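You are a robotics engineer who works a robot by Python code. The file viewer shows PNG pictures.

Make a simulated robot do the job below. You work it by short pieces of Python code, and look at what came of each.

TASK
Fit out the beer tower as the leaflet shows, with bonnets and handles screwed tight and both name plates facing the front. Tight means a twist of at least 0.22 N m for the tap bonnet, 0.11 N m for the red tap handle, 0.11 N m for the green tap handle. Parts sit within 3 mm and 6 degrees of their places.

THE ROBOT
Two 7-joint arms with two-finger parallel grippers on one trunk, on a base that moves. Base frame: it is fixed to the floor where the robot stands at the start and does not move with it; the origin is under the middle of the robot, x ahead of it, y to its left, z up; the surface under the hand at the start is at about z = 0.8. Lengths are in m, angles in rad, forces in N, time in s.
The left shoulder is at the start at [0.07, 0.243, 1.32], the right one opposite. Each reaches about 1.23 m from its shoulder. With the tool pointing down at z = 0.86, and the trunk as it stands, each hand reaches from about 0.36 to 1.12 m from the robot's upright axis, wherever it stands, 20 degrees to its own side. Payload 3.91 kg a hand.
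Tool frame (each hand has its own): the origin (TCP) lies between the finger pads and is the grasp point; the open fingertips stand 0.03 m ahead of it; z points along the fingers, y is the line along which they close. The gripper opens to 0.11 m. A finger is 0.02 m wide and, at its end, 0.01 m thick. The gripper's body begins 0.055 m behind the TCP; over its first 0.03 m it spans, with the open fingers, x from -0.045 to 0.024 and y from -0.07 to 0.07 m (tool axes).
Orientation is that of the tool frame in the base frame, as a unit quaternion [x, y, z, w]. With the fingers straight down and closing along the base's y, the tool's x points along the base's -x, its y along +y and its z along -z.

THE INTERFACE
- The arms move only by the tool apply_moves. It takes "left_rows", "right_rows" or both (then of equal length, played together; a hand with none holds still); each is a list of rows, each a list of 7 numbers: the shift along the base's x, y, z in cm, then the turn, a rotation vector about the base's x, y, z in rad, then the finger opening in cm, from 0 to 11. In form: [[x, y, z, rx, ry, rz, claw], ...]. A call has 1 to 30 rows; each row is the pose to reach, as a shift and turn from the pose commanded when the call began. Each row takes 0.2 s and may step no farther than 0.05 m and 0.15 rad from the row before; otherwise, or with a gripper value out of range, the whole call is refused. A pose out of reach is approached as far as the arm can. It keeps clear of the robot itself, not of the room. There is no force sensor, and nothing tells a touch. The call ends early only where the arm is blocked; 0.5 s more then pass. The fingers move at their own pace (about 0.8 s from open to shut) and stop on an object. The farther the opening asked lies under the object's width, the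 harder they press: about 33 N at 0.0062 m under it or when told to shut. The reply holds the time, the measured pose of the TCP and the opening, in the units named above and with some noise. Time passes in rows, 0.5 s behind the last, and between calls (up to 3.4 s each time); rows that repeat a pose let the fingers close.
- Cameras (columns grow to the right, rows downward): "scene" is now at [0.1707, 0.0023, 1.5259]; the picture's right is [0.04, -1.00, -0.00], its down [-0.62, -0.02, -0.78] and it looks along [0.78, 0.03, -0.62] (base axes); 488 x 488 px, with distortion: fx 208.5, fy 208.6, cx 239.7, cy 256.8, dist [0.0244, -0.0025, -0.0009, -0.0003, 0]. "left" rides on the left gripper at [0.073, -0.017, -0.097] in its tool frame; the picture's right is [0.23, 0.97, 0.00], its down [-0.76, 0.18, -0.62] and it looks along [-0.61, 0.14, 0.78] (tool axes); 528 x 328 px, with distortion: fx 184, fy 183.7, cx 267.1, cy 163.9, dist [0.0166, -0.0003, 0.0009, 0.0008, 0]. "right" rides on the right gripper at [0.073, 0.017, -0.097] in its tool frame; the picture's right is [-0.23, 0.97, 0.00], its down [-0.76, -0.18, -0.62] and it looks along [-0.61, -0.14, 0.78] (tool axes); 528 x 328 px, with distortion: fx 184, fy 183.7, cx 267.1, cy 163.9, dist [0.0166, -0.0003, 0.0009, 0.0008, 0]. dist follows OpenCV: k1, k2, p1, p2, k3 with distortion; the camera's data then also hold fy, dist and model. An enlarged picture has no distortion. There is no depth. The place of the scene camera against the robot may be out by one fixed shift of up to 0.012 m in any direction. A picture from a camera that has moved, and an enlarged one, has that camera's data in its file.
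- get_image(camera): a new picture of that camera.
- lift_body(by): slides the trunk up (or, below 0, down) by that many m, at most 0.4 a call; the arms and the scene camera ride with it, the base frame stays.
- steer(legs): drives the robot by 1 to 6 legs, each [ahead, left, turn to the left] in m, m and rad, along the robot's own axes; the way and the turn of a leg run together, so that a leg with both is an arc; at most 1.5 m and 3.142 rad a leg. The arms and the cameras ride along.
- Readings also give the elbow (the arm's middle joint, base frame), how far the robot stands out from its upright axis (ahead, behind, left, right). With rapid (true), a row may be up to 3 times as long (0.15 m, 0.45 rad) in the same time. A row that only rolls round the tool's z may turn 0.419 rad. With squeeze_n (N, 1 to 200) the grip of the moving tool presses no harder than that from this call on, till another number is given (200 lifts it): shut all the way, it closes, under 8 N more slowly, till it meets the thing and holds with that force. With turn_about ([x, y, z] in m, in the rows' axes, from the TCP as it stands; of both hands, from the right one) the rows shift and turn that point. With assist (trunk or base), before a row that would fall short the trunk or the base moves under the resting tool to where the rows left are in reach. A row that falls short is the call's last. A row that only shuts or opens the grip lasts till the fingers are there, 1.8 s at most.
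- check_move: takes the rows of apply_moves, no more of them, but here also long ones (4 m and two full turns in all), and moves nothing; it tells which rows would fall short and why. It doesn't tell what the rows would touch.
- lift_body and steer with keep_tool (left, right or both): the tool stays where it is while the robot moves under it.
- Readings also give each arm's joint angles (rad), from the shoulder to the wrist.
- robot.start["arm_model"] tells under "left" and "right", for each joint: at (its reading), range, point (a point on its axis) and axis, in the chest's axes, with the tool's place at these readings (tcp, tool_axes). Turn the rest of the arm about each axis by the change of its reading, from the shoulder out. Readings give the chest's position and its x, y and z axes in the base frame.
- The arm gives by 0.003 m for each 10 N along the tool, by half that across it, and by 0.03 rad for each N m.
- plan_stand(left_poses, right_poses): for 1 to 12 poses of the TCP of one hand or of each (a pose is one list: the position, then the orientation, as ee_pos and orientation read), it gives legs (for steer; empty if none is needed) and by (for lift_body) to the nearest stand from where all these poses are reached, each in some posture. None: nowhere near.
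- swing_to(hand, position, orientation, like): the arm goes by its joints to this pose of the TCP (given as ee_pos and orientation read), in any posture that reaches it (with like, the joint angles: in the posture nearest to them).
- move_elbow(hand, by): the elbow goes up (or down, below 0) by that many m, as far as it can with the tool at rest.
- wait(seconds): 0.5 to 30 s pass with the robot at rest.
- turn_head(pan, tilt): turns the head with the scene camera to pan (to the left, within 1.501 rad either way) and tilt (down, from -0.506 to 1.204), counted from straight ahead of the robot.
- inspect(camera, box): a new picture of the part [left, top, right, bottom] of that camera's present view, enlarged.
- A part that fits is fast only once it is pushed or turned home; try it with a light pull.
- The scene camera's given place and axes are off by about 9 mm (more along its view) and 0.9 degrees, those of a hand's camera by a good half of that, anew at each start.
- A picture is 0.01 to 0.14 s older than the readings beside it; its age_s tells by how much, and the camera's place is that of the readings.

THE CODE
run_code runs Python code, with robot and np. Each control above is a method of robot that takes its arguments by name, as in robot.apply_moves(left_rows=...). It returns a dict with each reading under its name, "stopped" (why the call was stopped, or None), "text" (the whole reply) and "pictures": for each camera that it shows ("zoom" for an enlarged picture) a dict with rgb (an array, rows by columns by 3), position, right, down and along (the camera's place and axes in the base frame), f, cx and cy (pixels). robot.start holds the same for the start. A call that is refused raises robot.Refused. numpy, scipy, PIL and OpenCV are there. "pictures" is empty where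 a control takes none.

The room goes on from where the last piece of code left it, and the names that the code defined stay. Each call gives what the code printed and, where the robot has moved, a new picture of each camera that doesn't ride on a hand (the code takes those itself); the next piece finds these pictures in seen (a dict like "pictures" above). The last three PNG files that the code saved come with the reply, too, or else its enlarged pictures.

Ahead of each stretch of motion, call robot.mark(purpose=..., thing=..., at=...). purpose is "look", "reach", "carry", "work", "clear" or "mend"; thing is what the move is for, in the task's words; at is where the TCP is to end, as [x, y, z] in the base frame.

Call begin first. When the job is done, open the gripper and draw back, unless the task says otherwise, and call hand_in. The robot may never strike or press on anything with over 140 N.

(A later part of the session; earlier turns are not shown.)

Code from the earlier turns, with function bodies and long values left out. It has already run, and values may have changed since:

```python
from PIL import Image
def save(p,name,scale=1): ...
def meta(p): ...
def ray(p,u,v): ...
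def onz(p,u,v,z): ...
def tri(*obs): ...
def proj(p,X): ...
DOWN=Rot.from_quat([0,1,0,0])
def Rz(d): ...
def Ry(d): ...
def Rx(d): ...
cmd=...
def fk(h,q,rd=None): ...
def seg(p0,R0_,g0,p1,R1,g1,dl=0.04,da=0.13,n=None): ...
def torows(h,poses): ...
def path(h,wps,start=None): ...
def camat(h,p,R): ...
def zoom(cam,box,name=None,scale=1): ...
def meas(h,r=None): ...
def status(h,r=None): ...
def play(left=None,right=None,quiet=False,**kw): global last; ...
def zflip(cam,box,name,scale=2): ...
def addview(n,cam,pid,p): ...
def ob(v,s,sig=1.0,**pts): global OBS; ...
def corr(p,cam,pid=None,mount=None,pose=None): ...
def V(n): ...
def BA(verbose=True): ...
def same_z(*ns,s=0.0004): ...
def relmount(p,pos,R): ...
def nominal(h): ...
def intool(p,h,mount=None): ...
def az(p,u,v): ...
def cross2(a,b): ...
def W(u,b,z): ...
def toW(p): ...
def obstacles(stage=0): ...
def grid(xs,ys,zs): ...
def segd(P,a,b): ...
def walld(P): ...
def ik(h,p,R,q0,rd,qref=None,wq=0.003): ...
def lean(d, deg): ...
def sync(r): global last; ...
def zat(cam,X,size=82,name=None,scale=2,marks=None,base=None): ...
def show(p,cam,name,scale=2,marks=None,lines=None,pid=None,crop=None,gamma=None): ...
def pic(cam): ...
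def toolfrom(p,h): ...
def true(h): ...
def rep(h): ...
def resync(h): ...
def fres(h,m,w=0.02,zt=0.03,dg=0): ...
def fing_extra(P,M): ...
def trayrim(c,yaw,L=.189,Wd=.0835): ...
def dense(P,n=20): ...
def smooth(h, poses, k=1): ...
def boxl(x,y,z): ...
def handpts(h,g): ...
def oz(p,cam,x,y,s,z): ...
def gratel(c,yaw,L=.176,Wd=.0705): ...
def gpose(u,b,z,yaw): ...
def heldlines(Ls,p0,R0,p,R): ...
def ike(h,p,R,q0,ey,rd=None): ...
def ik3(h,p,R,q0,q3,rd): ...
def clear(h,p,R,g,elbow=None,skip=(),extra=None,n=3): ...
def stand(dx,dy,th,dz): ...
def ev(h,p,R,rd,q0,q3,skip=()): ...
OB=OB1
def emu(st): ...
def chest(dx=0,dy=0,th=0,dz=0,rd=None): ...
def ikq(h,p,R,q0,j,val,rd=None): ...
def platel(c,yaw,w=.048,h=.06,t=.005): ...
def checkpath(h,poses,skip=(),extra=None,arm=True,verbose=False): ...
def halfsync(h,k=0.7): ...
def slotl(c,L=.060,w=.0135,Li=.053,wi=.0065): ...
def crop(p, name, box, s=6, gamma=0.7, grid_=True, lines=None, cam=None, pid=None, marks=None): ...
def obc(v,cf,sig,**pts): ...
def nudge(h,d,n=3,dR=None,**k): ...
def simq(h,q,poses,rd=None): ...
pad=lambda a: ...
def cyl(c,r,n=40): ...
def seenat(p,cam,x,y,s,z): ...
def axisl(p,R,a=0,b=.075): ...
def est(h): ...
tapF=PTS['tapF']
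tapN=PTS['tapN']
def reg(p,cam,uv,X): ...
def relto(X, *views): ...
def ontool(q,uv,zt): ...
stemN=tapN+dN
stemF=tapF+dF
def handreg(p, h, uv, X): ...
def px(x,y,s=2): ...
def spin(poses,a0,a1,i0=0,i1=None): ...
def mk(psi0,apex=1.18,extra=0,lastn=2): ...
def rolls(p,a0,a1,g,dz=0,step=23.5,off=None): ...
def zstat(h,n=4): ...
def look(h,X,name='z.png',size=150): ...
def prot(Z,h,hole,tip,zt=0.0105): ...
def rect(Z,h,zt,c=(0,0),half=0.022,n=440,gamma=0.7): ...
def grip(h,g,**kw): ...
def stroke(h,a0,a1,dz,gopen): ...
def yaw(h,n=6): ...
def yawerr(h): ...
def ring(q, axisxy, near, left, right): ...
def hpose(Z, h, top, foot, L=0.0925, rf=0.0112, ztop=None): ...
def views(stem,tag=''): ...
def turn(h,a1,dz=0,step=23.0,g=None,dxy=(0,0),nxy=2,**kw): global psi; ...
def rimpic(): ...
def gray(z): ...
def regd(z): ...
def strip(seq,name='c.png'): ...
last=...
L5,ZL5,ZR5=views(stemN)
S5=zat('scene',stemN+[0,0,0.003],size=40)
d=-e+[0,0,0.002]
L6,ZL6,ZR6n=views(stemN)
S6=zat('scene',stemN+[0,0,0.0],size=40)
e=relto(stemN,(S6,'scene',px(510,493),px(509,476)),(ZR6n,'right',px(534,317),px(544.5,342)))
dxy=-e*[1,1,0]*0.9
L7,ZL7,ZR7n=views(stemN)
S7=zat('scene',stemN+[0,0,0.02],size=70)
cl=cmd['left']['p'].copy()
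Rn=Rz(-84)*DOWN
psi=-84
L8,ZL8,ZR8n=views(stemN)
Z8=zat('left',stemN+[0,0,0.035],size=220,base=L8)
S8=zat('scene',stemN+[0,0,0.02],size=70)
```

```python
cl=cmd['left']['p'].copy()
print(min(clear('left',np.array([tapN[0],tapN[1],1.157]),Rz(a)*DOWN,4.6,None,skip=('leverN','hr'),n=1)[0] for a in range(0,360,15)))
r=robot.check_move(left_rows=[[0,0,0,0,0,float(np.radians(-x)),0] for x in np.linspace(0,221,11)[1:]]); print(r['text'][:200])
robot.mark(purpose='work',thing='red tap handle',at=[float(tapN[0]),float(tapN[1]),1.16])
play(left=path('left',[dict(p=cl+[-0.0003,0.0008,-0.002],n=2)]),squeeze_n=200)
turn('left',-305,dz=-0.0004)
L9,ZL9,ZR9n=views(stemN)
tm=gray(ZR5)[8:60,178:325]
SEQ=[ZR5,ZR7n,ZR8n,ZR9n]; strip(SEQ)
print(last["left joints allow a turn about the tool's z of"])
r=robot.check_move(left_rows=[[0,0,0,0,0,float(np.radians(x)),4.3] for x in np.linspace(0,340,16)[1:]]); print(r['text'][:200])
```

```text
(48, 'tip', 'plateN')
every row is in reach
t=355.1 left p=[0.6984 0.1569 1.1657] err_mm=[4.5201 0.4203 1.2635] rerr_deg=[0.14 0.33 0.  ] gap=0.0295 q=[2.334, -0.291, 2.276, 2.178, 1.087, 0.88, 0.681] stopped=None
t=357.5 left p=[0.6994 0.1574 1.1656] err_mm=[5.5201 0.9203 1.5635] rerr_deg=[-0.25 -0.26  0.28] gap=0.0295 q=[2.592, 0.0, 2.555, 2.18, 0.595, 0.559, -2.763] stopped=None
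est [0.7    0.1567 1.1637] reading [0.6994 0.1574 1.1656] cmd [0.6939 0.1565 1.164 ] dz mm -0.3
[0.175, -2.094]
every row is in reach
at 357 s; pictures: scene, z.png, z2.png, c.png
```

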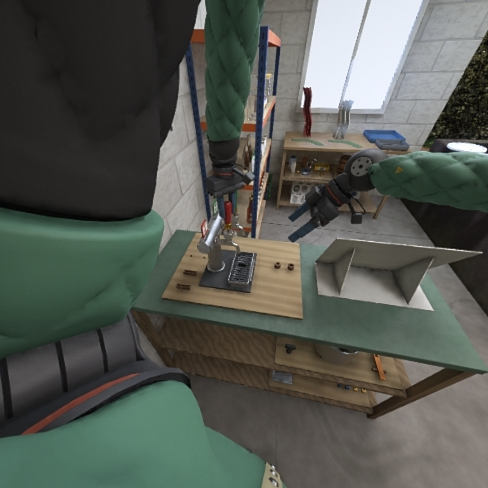

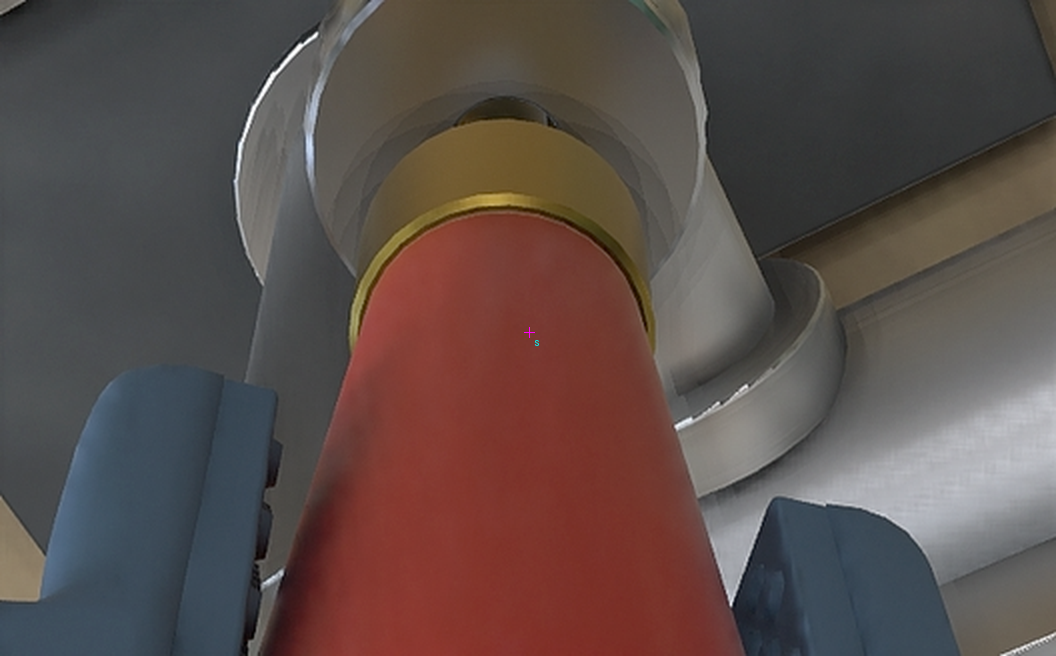

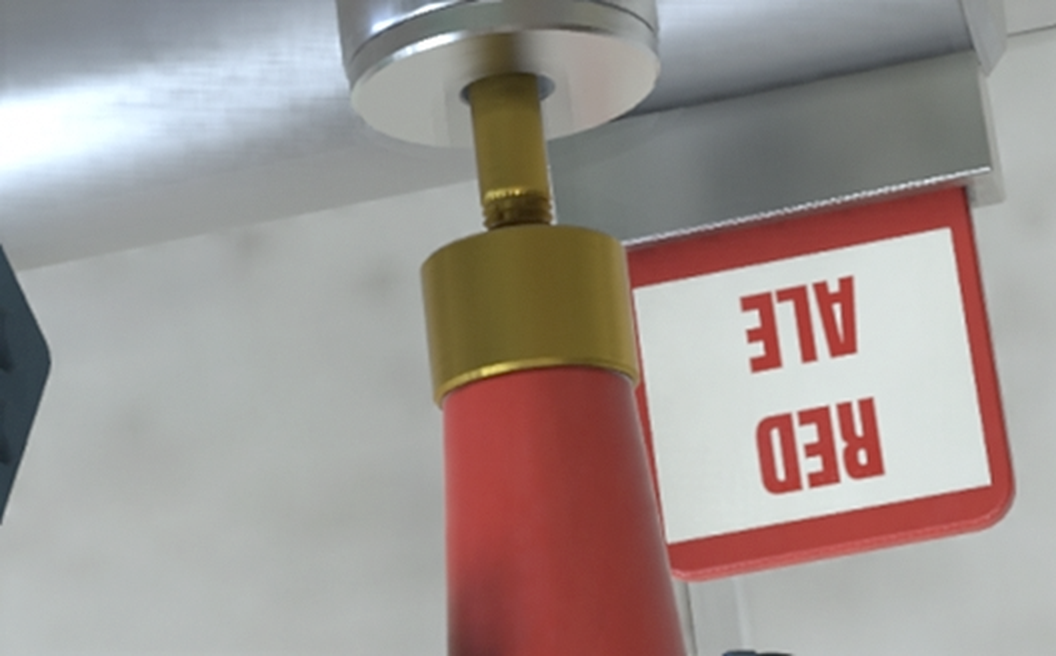

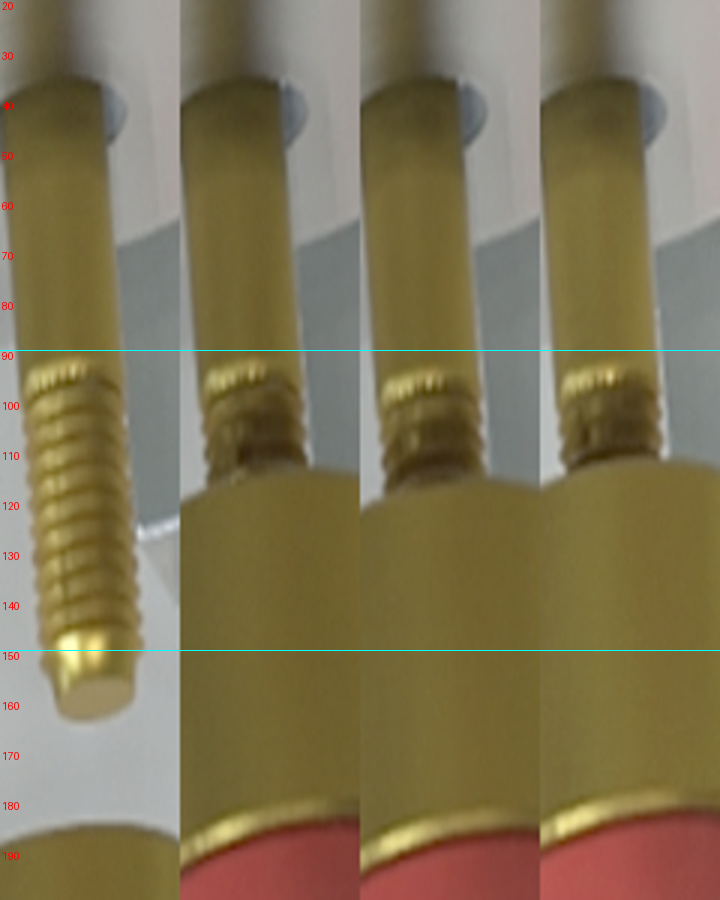

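```python
qt=intool(ZL9,'left'); pe,Re=est('left')
Bc=ontool(qt,px(506,152),0.0975); print('bonnet centre from TCP',(Re.apply(Bc)*1000).round(1))
robot.mark(purpose='work',thing='red tap handle',at=[float(tapN[0]),float(tapN[1]),1.16])
for k in range(2):
    grip('left',4.4,quiet=True)
    turn('left',33,dz=0.0008,dxy=(-0.0015,0.0002) if k==0 else (0,0),nxy=6,quiet=True); grip('left',0)
    turn('left',-307,dz=-0.002)
    print('yaw',np.degrees(yawerr('left')).round(2)); SEQ.append(zat('right',stemN,size=60))
strip(SEQ)
Lx=pic('left'); Zx=zat('left',stemN+[0,0,0.035],size=220,base=Lx); show(Zx,'left','z.png',2,gamma=0.8)
Sx=zat('scene',stemN+[0,0,0.02],size=70); show(Sx,'scene','s.png',2,gamma=0.8,lines=[np.array([tapN,tapN+[0,0,0.124]])])
```

```text
bonnet centre from TCP [ -2.1  -2.1 -97.5]
t=363.0 left p=[0.696  0.1594 1.1626] err_mm=[ 3.6201  2.7203 -2.2365] rerr_deg=[-0.14  0.08 -0.12] gap=0.0293 q=[2.316, -0.302, 2.257, 2.185, 1.119, 0.897, 2.695] stopped=None
t=366.5 left p=[0.6971 0.158  1.1616] err_mm=[ 4.7201  1.3203 -1.2365] rerr_deg=[-0.36 -0.56 -0.43] gap=0.0293 q=[2.594, 0.005, 2.559, 2.187, 0.599, 0.545, -2.813] stopped=None
yaw -0.36
t=371.2 left p=[0.6969 0.1584 1.1613] err_mm=[ 4.5201  1.7203 -2.3365] rerr_deg=[-0.25  0.04  0.1 ] gap=0.0293 q=[2.314, -0.302, 2.262, 2.187, 1.124, 0.89, 2.691] stopped=None
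t=374.6 left p=[0.6979 0.1587 1.1605] err_mm=[ 5.5201  2.0203 -1.1365] rerr_deg=[-0.41 -0.2  -0.18] gap=0.0293 q=[2.592, 0.007, 2.56, 2.185, 0.597, 0.546, -2.808] stopped=None
yaw -0.1
at 375 s; pictures: scene, c.png, z.png, s.png
```

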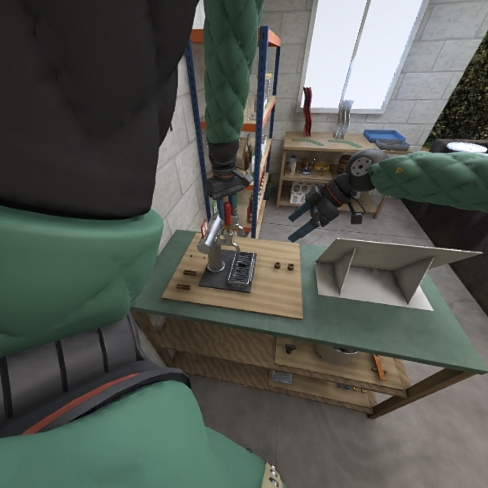

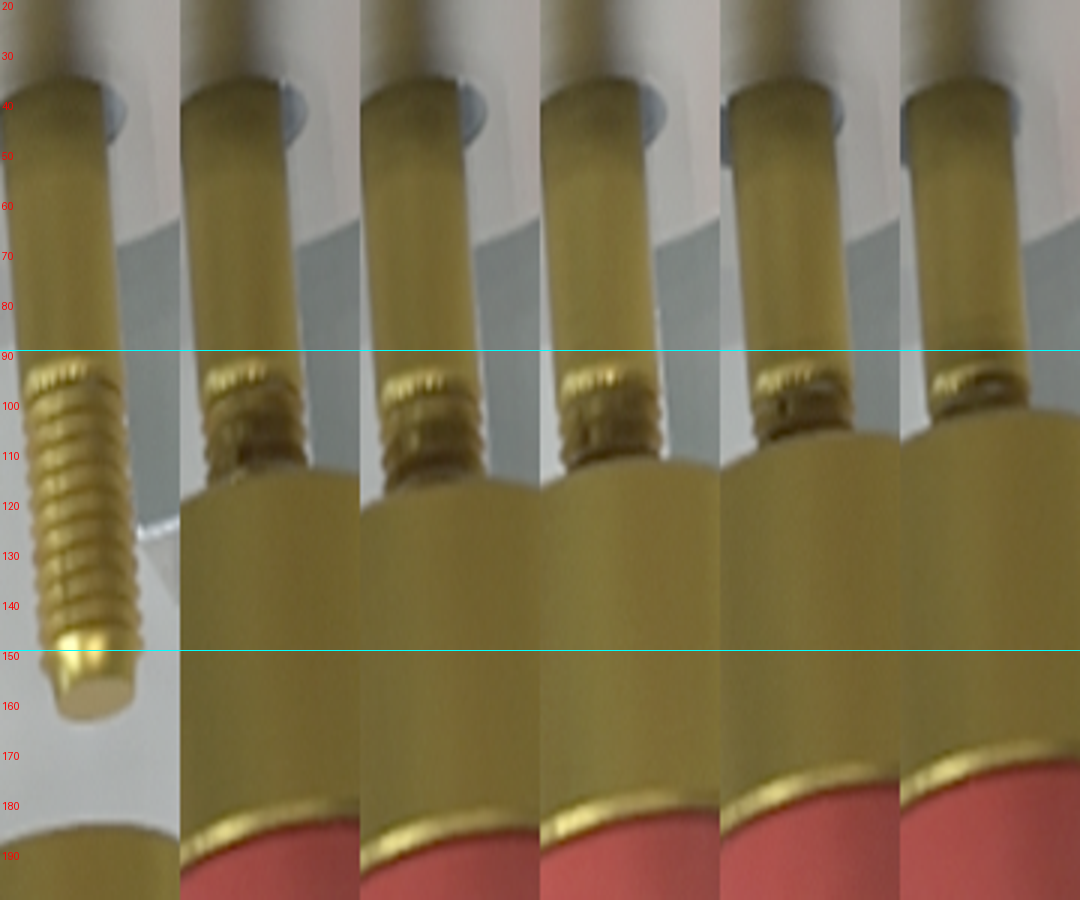

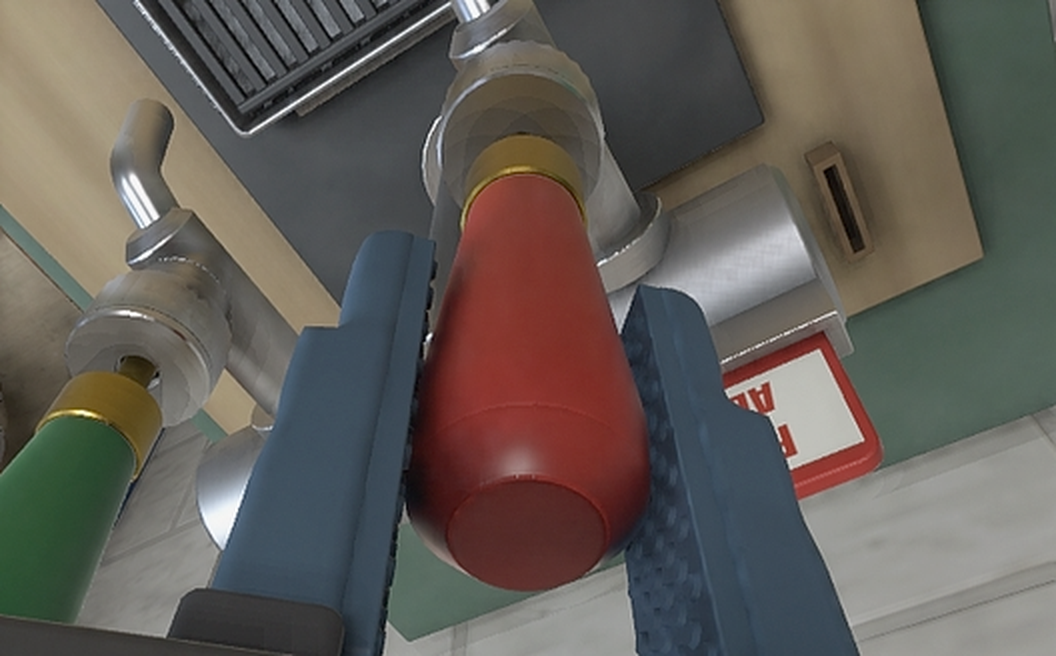

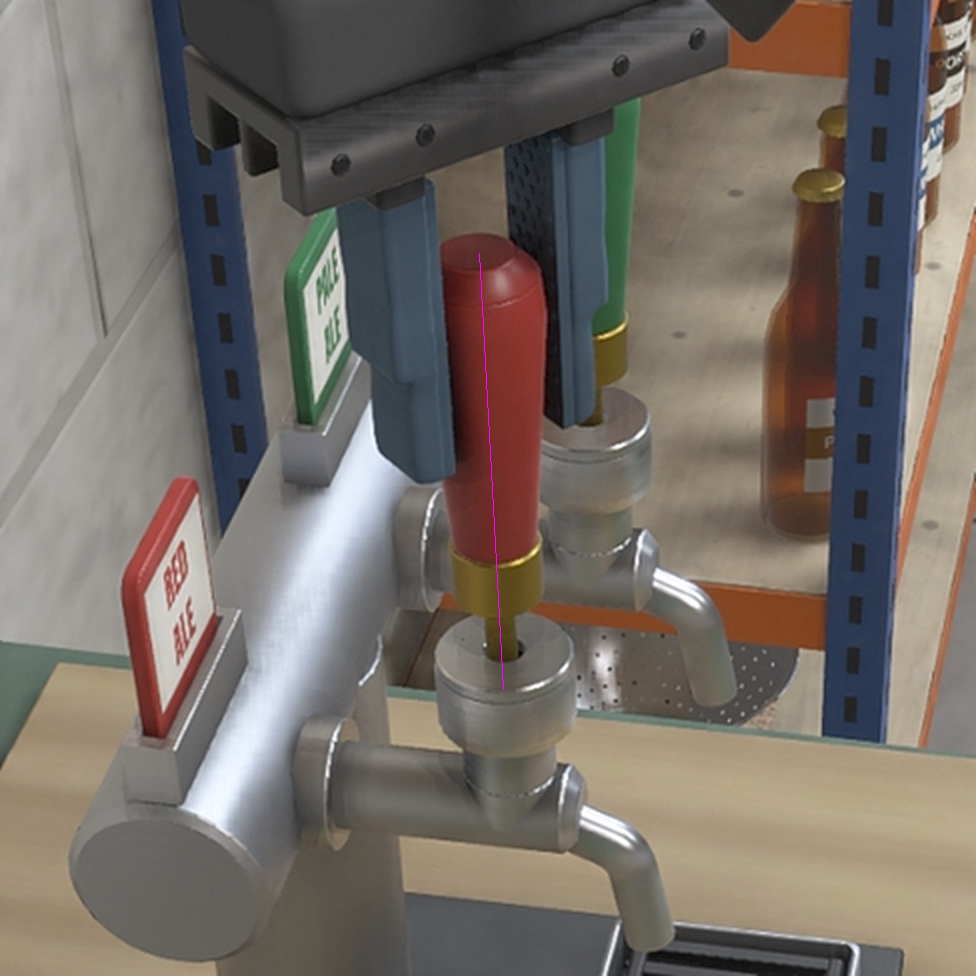

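```python
grip('left',4.4,quiet=True)
turn('left',33,dz=0.0008,dxy=(0,-0.0012),nxy=6,quiet=True); grip('left',0)
turn('left',-307,dz=-0.002); ys=[yawerr('left')]; print('yaw',np.degrees(ys[-1]).round(2)); SEQ.append(zat('right',stemN,size=60))
if np.degrees(ys[-1])<0.35:
    grip('left',4.4,quiet=True); ys.append(yawerr('left'))
    turn('left',33,dz=0.0008,quiet=True); ys.append(yawerr('left')); grip('left',0); ys.append(yawerr('left'))
    turn('left',-140,dz=-0.0014); ys.append(yawerr('left')); print(np.degrees(ys).round(2)); yb=np.mean(ys[:4])
    SEQ.append(zat('right',stemN,size=60))
    for k in range(8):
        turn('left',psi-20,step=10.1,dz=-0.0001,quiet=True); T=(yawerr('left')-yb)/0.03
        e=(np.array(last['left_ee_pos'])-cmd['left']['p'])*1000
        print(psi,'torque %.2f'%T,'gap',last['left_finger_gap'],e.round(1)); SEQ.append(zat('right',stemN,size=60))
        if T>0.36: break
strip(SEQ[4:])
```

```text
t=380.2 left p=[0.6979 0.1567 1.1603] err_mm=[ 5.5201  1.2203 -2.1365] rerr_deg=[-0.08 -0.14  0.1 ] gap=0.0297 q=[2.314, -0.305, 2.264, 2.187, 1.129, 0.888, 2.693] stopped=None
t=383.8 left p=[0.6971 0.1588 1.159 ] err_mm=[ 4.7201  3.3203 -1.4365] rerr_deg=[-0.51 -0.26 -0.18] gap=0.0297 q=[2.585, 0.0, 2.555, 2.187, 0.616, 0.548, -2.827] stopped=None
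yaw -0.2
t=388.8 left p=[0.6964 0.1575 1.1585] err_mm=[ 4.0201  2.0203 -2.7365] rerr_deg=[-0.08 -0.14  0.24] gap=0.0294 q=[2.293, -0.318, 2.244, 2.187, 1.148, 0.908, 2.684] stopped=None
t=390.9 left p=[0.6987 0.1552 1.1583] err_mm=[ 6.3201 -0.2797 -1.5365] rerr_deg=[-0.15  0.07 -0.27] gap=0.0295 q=[2.585, 0.003, 2.56, 2.183, 0.599, 0.548, 0.105] stopped=None
[-0.2  -0.24  0.24  0.3  -0.29]
-160 torque -0.12 gap 0.0295 [ 4.7  2.8 -1.8]
-180 torque -0.02 gap 0.0295 [ 4.   1.  -0.6]
-200 torque 0.33 gap 0.0295 [ 4.7  2.1 -1.5]
-220 torque 0.45 gap 0.0295 [ 4.5  3.3 -1.3]
at 394 s; pictures: scene, c.png
```

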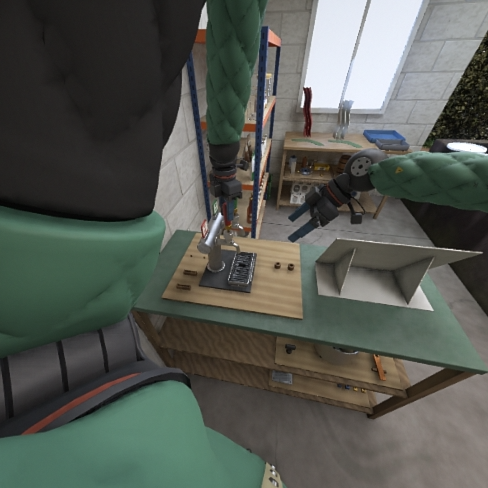

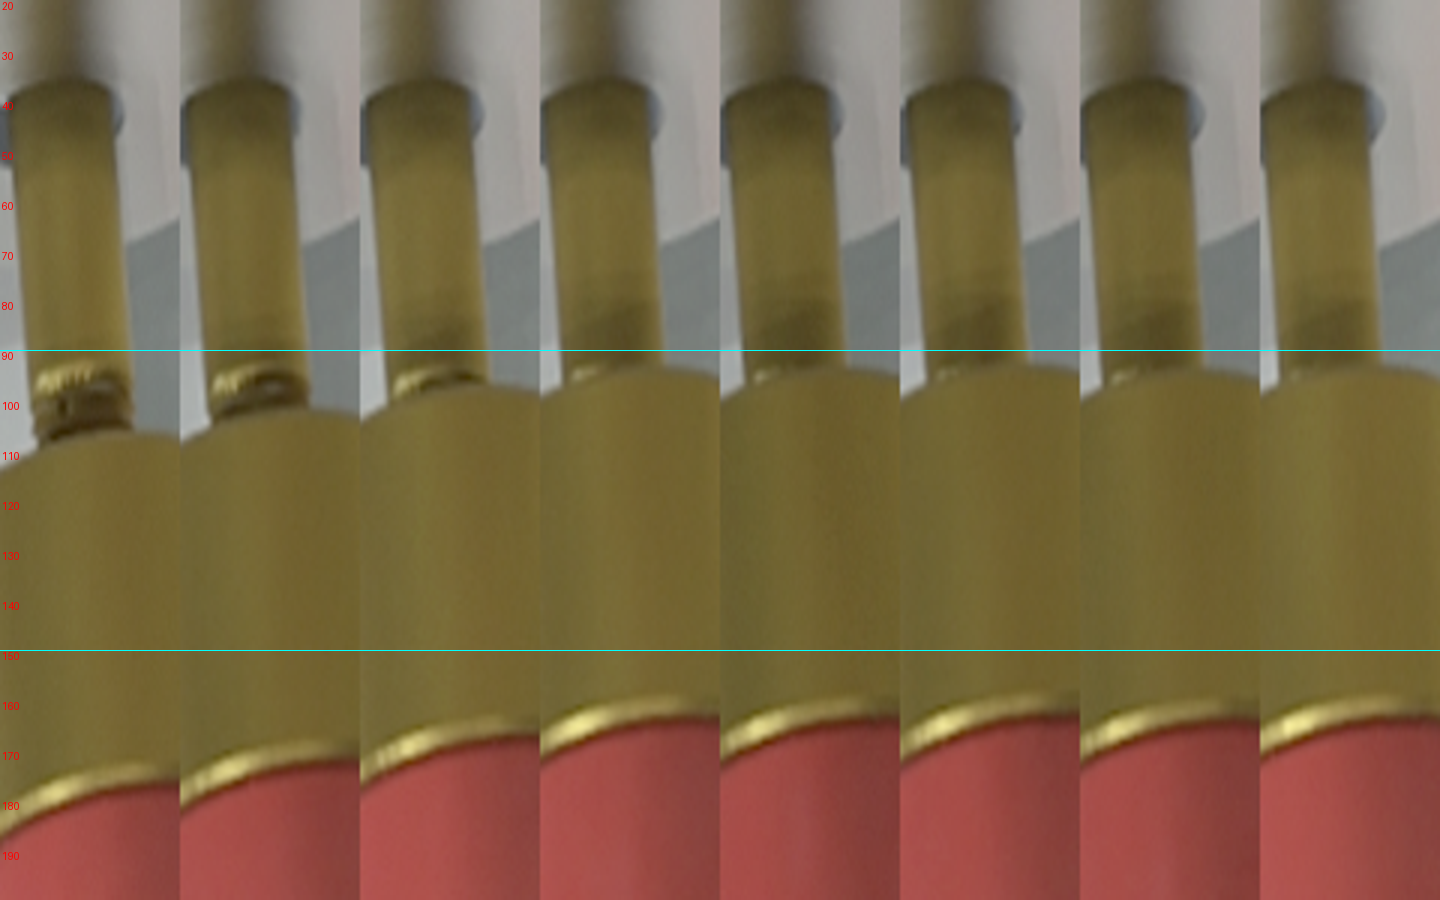

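```python
ya=yawerr('left')
robot.mark(purpose='clear',thing='red tap handle',at=[float(tapN[0]),float(tapN[1]),1.24])
play(left=path('left',[dict(g=3.2,n=1),dict(g=5.2,n=2)])); print('released torque %.2f'%((ya-yawerr('left'))/0.03))
def leanviews():
    Sx=zat('scene',(stemN+stemF)/2+[0,0,0.02],size=80); show(Sx,'scene','s.png',2,gamma=0.8,lines=[np.array([t+[0,0,0.0134],t+[0,0,0.121]]) for t in (tapN,tapF)])
    Rx_=zat('right',stemN+[0,0,0.028],size=130); show(Rx_,'right','z2.png',2,gamma=0.8,lines=[np.array([tapN+[0,0,0.0134],tapN+[0,0,0.121]])])
    Lx=pic('left'); Zx=zat('left',stemN+[0,0,0.035],size=220,base=Lx); show(Zx,'left','z.png',2,lines=[cyl(stemN+[0,0,0.08],0.0088),cyl(tapN+[0,0,0.0134],0.017)],gamma=0.8)
    return Sx,Rx_,Zx
Sx,Rx_,Zx=leanviews()
```

```text
t=394.7 left p=[0.6967 0.1576 1.1566] err_mm=[ 4.3201  2.1203 -2.8365] rerr_deg=[-0.03  0.25  0.23] gap=0.0526 q=[2.58, 0.002, 2.559, 2.185, 0.602, 0.548, -1.286] stopped=None
released torque 0.32
at 395 s; pictures: scene, s.png, z2.png, z.png
```

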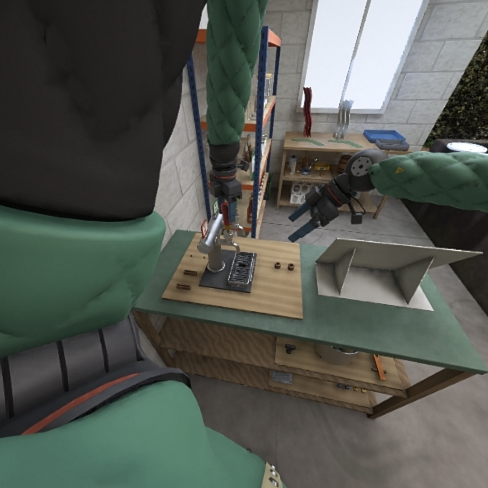

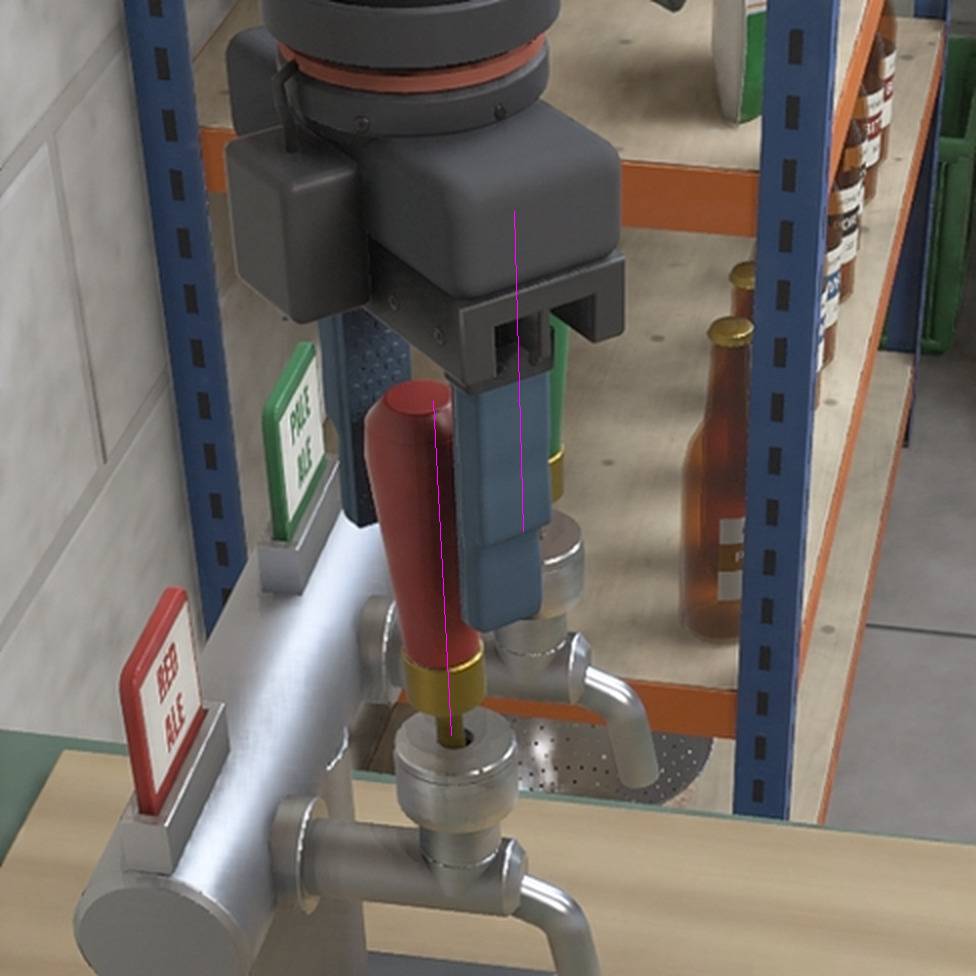

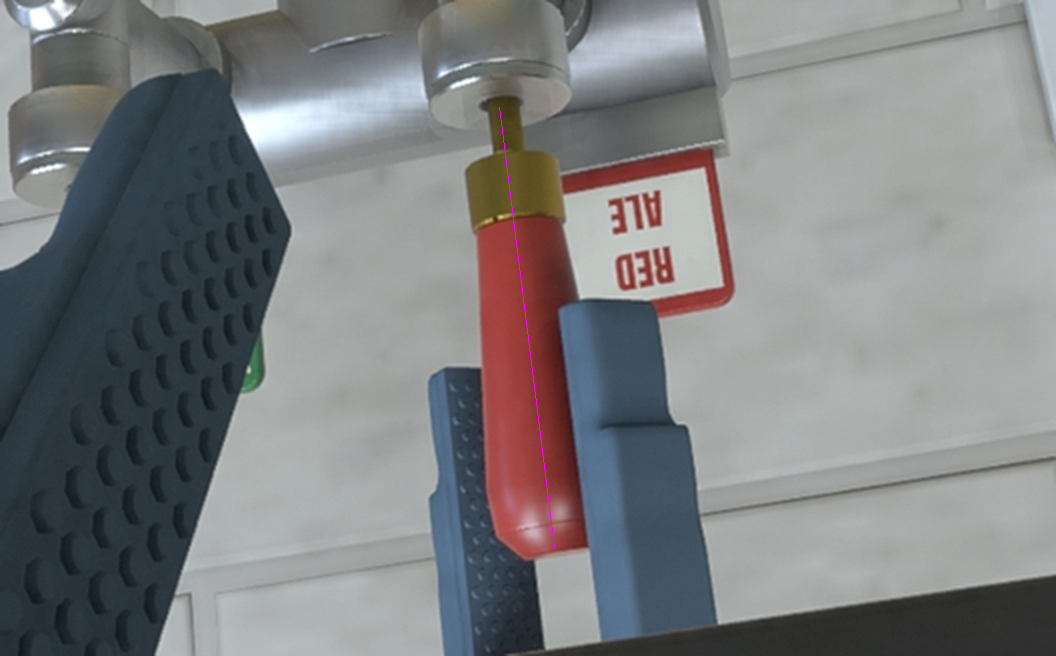

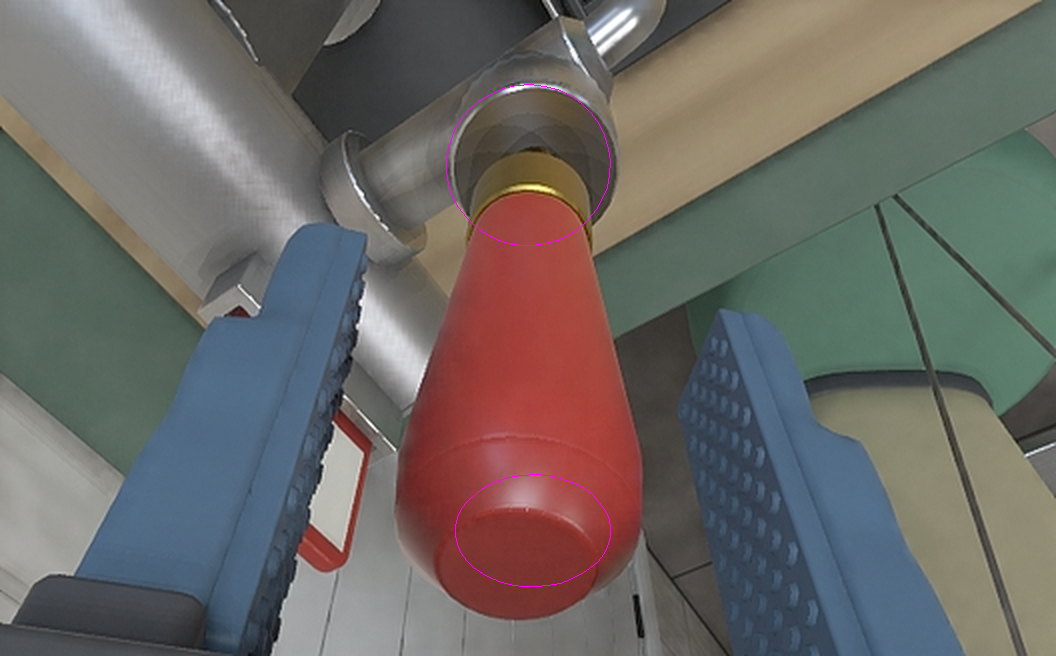

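```python
robot.mark(purpose='work',thing='red tap handle',at=[float(tapN[0]),float(tapN[1]),1.158])
turn('left',-174,dxy=(0.0005,-0.001))
play(left=path('left',[dict(g=3.1,n=4)]))
grip('left',5.2)
Sx,Rx_,Zx=leanviews()
```

```text
t=395.7 left p=[0.6979 0.1548 1.1557] err_mm=[ 5.0201  0.3203 -3.7365] rerr_deg=[-0.13  0.22  0.07] gap=0.0526 q=[2.477, -0.134, 2.449, 2.182, 0.88, 0.675, -0.724] stopped=None
t=397.1 left p=[0.6992 0.1555 1.1569] err_mm=[ 6.3201  1.0203 -2.5365] rerr_deg=[0.1  0.23 0.07] gap=0.0311 q=[2.475, -0.141, 2.447, 2.182, 0.878, 0.677, -0.719] stopped=None
t=397.9 left p=[0.6992 0.1556 1.1565] err_mm=[ 6.3201  1.1203 -2.9365] rerr_deg=[0.11 0.12 0.07] gap=0.0522 q=[2.475, -0.141, 2.447, 2.182, 0.88, 0.674, -0.721] stopped=None
at 398 s; pictures: scene, s.png, z2.png, z.png
```

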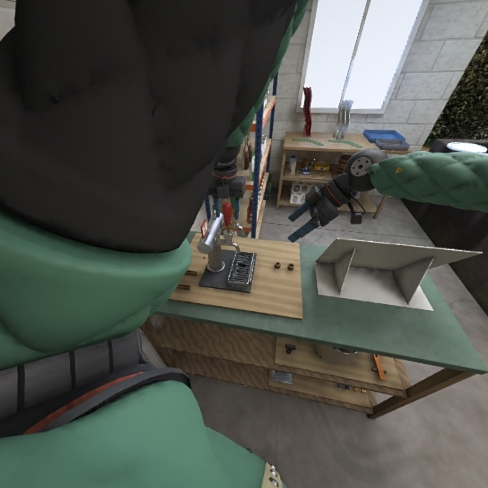

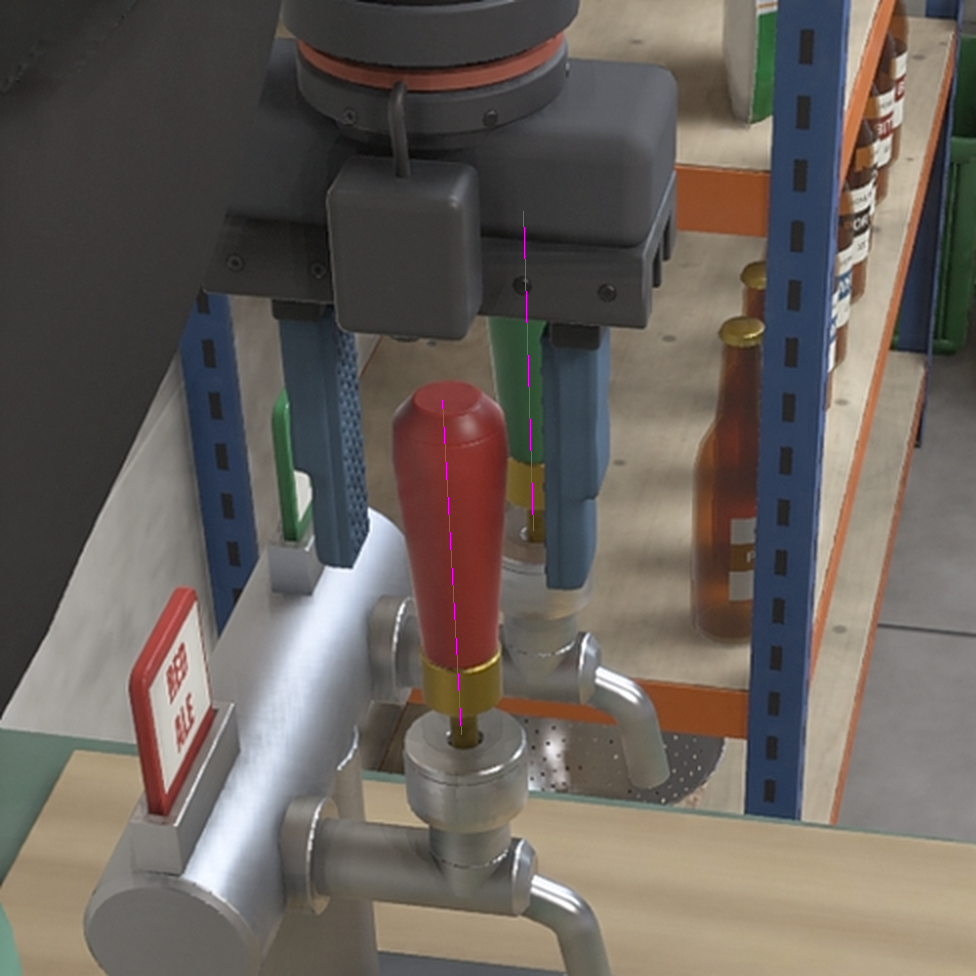

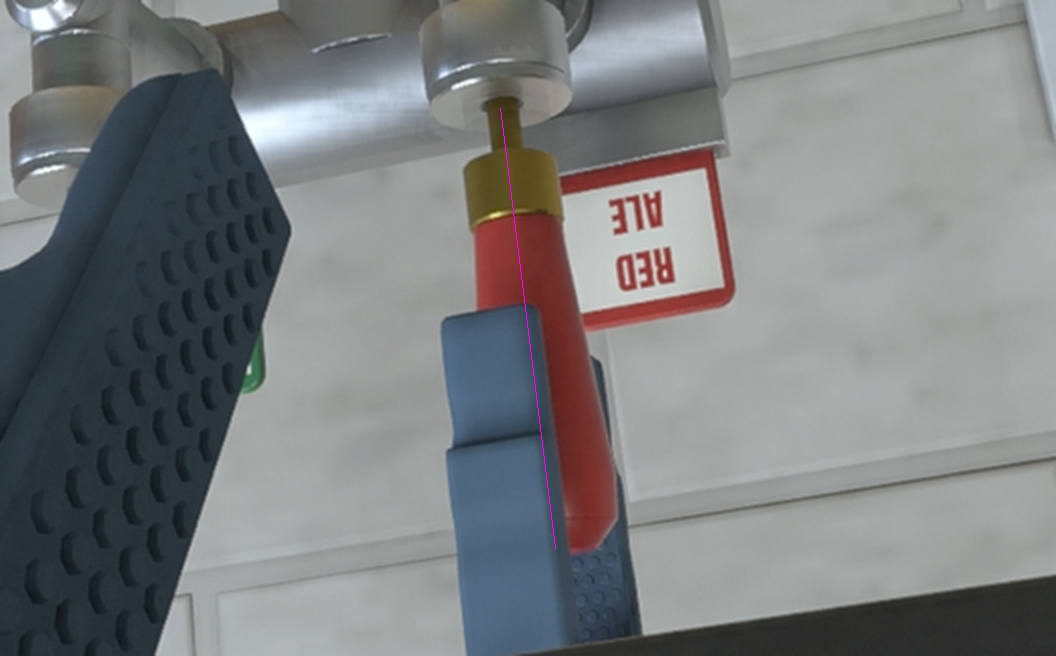

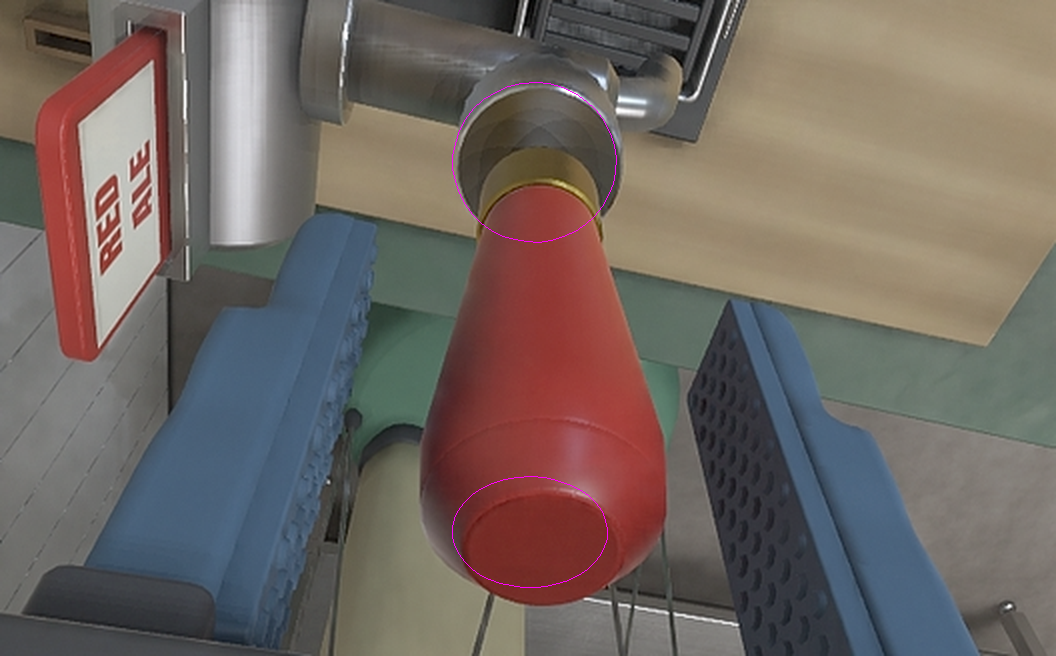

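```python
OB['hrN']=(stemN+[0,0,-0.005],stemN+[0,0,0.066],0.016); OB.pop('hr',None); OB.pop('leverN',None)
cl=cmd['left']['p'].copy()
ps=smooth('left',path('left',[dict(p=cl+[0,0,0.04],dl=0.02),dict(p=cl+[0,0.003,0.078],g=6),dict(p=(0.66,0.26,1.28),g=8,R=Rz(-165)*DOWN),dict(p=(0.62,0.35,1.29),R=Rz(-155)*DOWN)]))
checkpath('left',ps)
r=robot.check_move(left_rows=torows('left',ps)); print(r['text'][:200])
if 'every row' in r['text']:
    robot.mark(purpose='clear',thing='red tap handle',at=[0.62,0.35,1.29])
    play(left=ps)
    Sx=zat('scene',(stemN+stemF)/2+[0,0.02,0.01],size=85); show(Sx,'scene','s.png',2,gamma=0.8,lines=[np.array([t+[0,0,0.0134],t+[0,0,0.121]]) for t in (tapN,tapF)])
    Sy=zat('scene',W(0,0.04,0.84),size=90); show(Sy,'scene','s2.png',2,gamma=0.7)
    R1=pic('right'); Rz_=zoom('right',[150,20,390,220]); Image.fromarray(Rz_['rgb'][::-1,::-1]).resize((Rz_['rgb'].shape[1]*2,Rz_['rgb'].shape[0]*2),Image.LANCZOS).save('r.png')
```

```text
rows 9 clear [(8, 'tip', 'hrN', 0), (21, 'finger', 'hrN', 0), (57, 'body', 'hrN', 0), (81, 'tip', 'plateN', 1), (111, 'tip', 'hgF', 3), (158, 'cam', 'wall', 8)] q_end [ 2.62 -0.08  2.02  2.19  0.66  0.88 -0.63] elbow [0.41 0.01 1.77] elbow-wall 0.542
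every row is in reach
t=400.3 left p=[0.6232 0.3516 1.2891] err_mm=[ 3.2  1.6 -0.9] rerr_deg=[-0.14  0.09  0.29] gap=0.0803 q=[2.609, -0.066, 2.019, 2.19, 0.684, 0.88, -0.642] stopped=None
at 400 s; pictures: scene, s.png, s2.png, r.png
```

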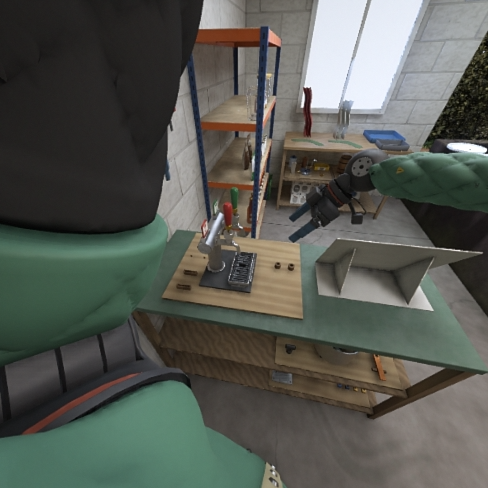

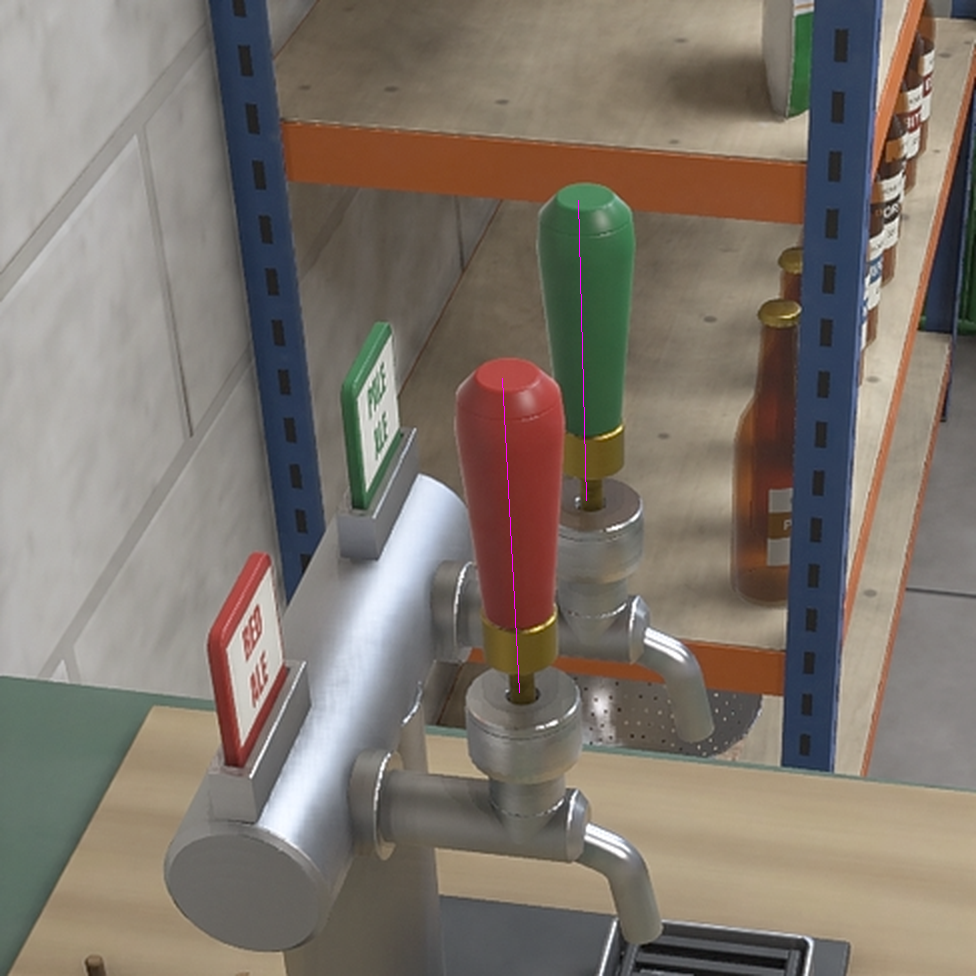

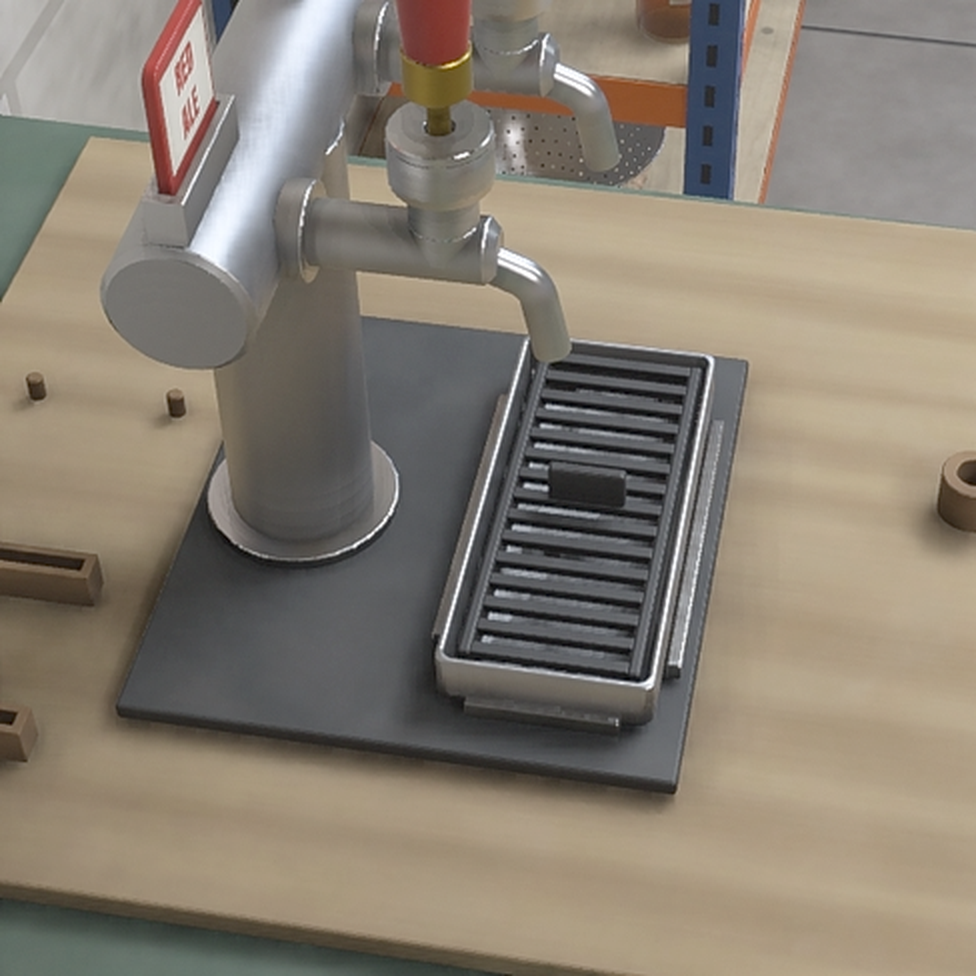

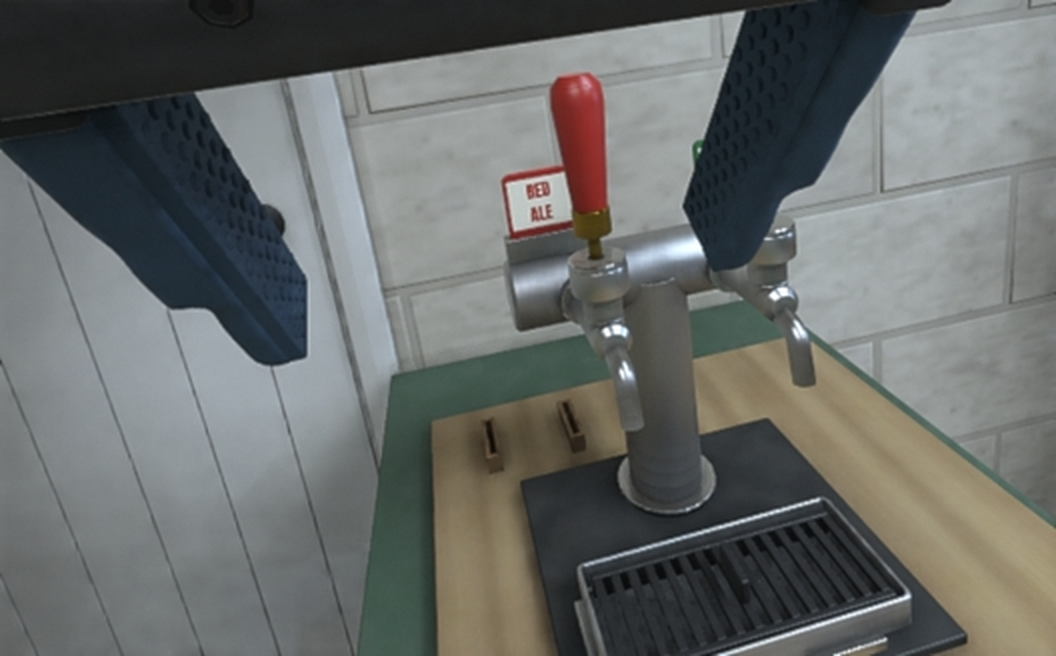

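Request:
hand_in()

```text
Handed in.
```

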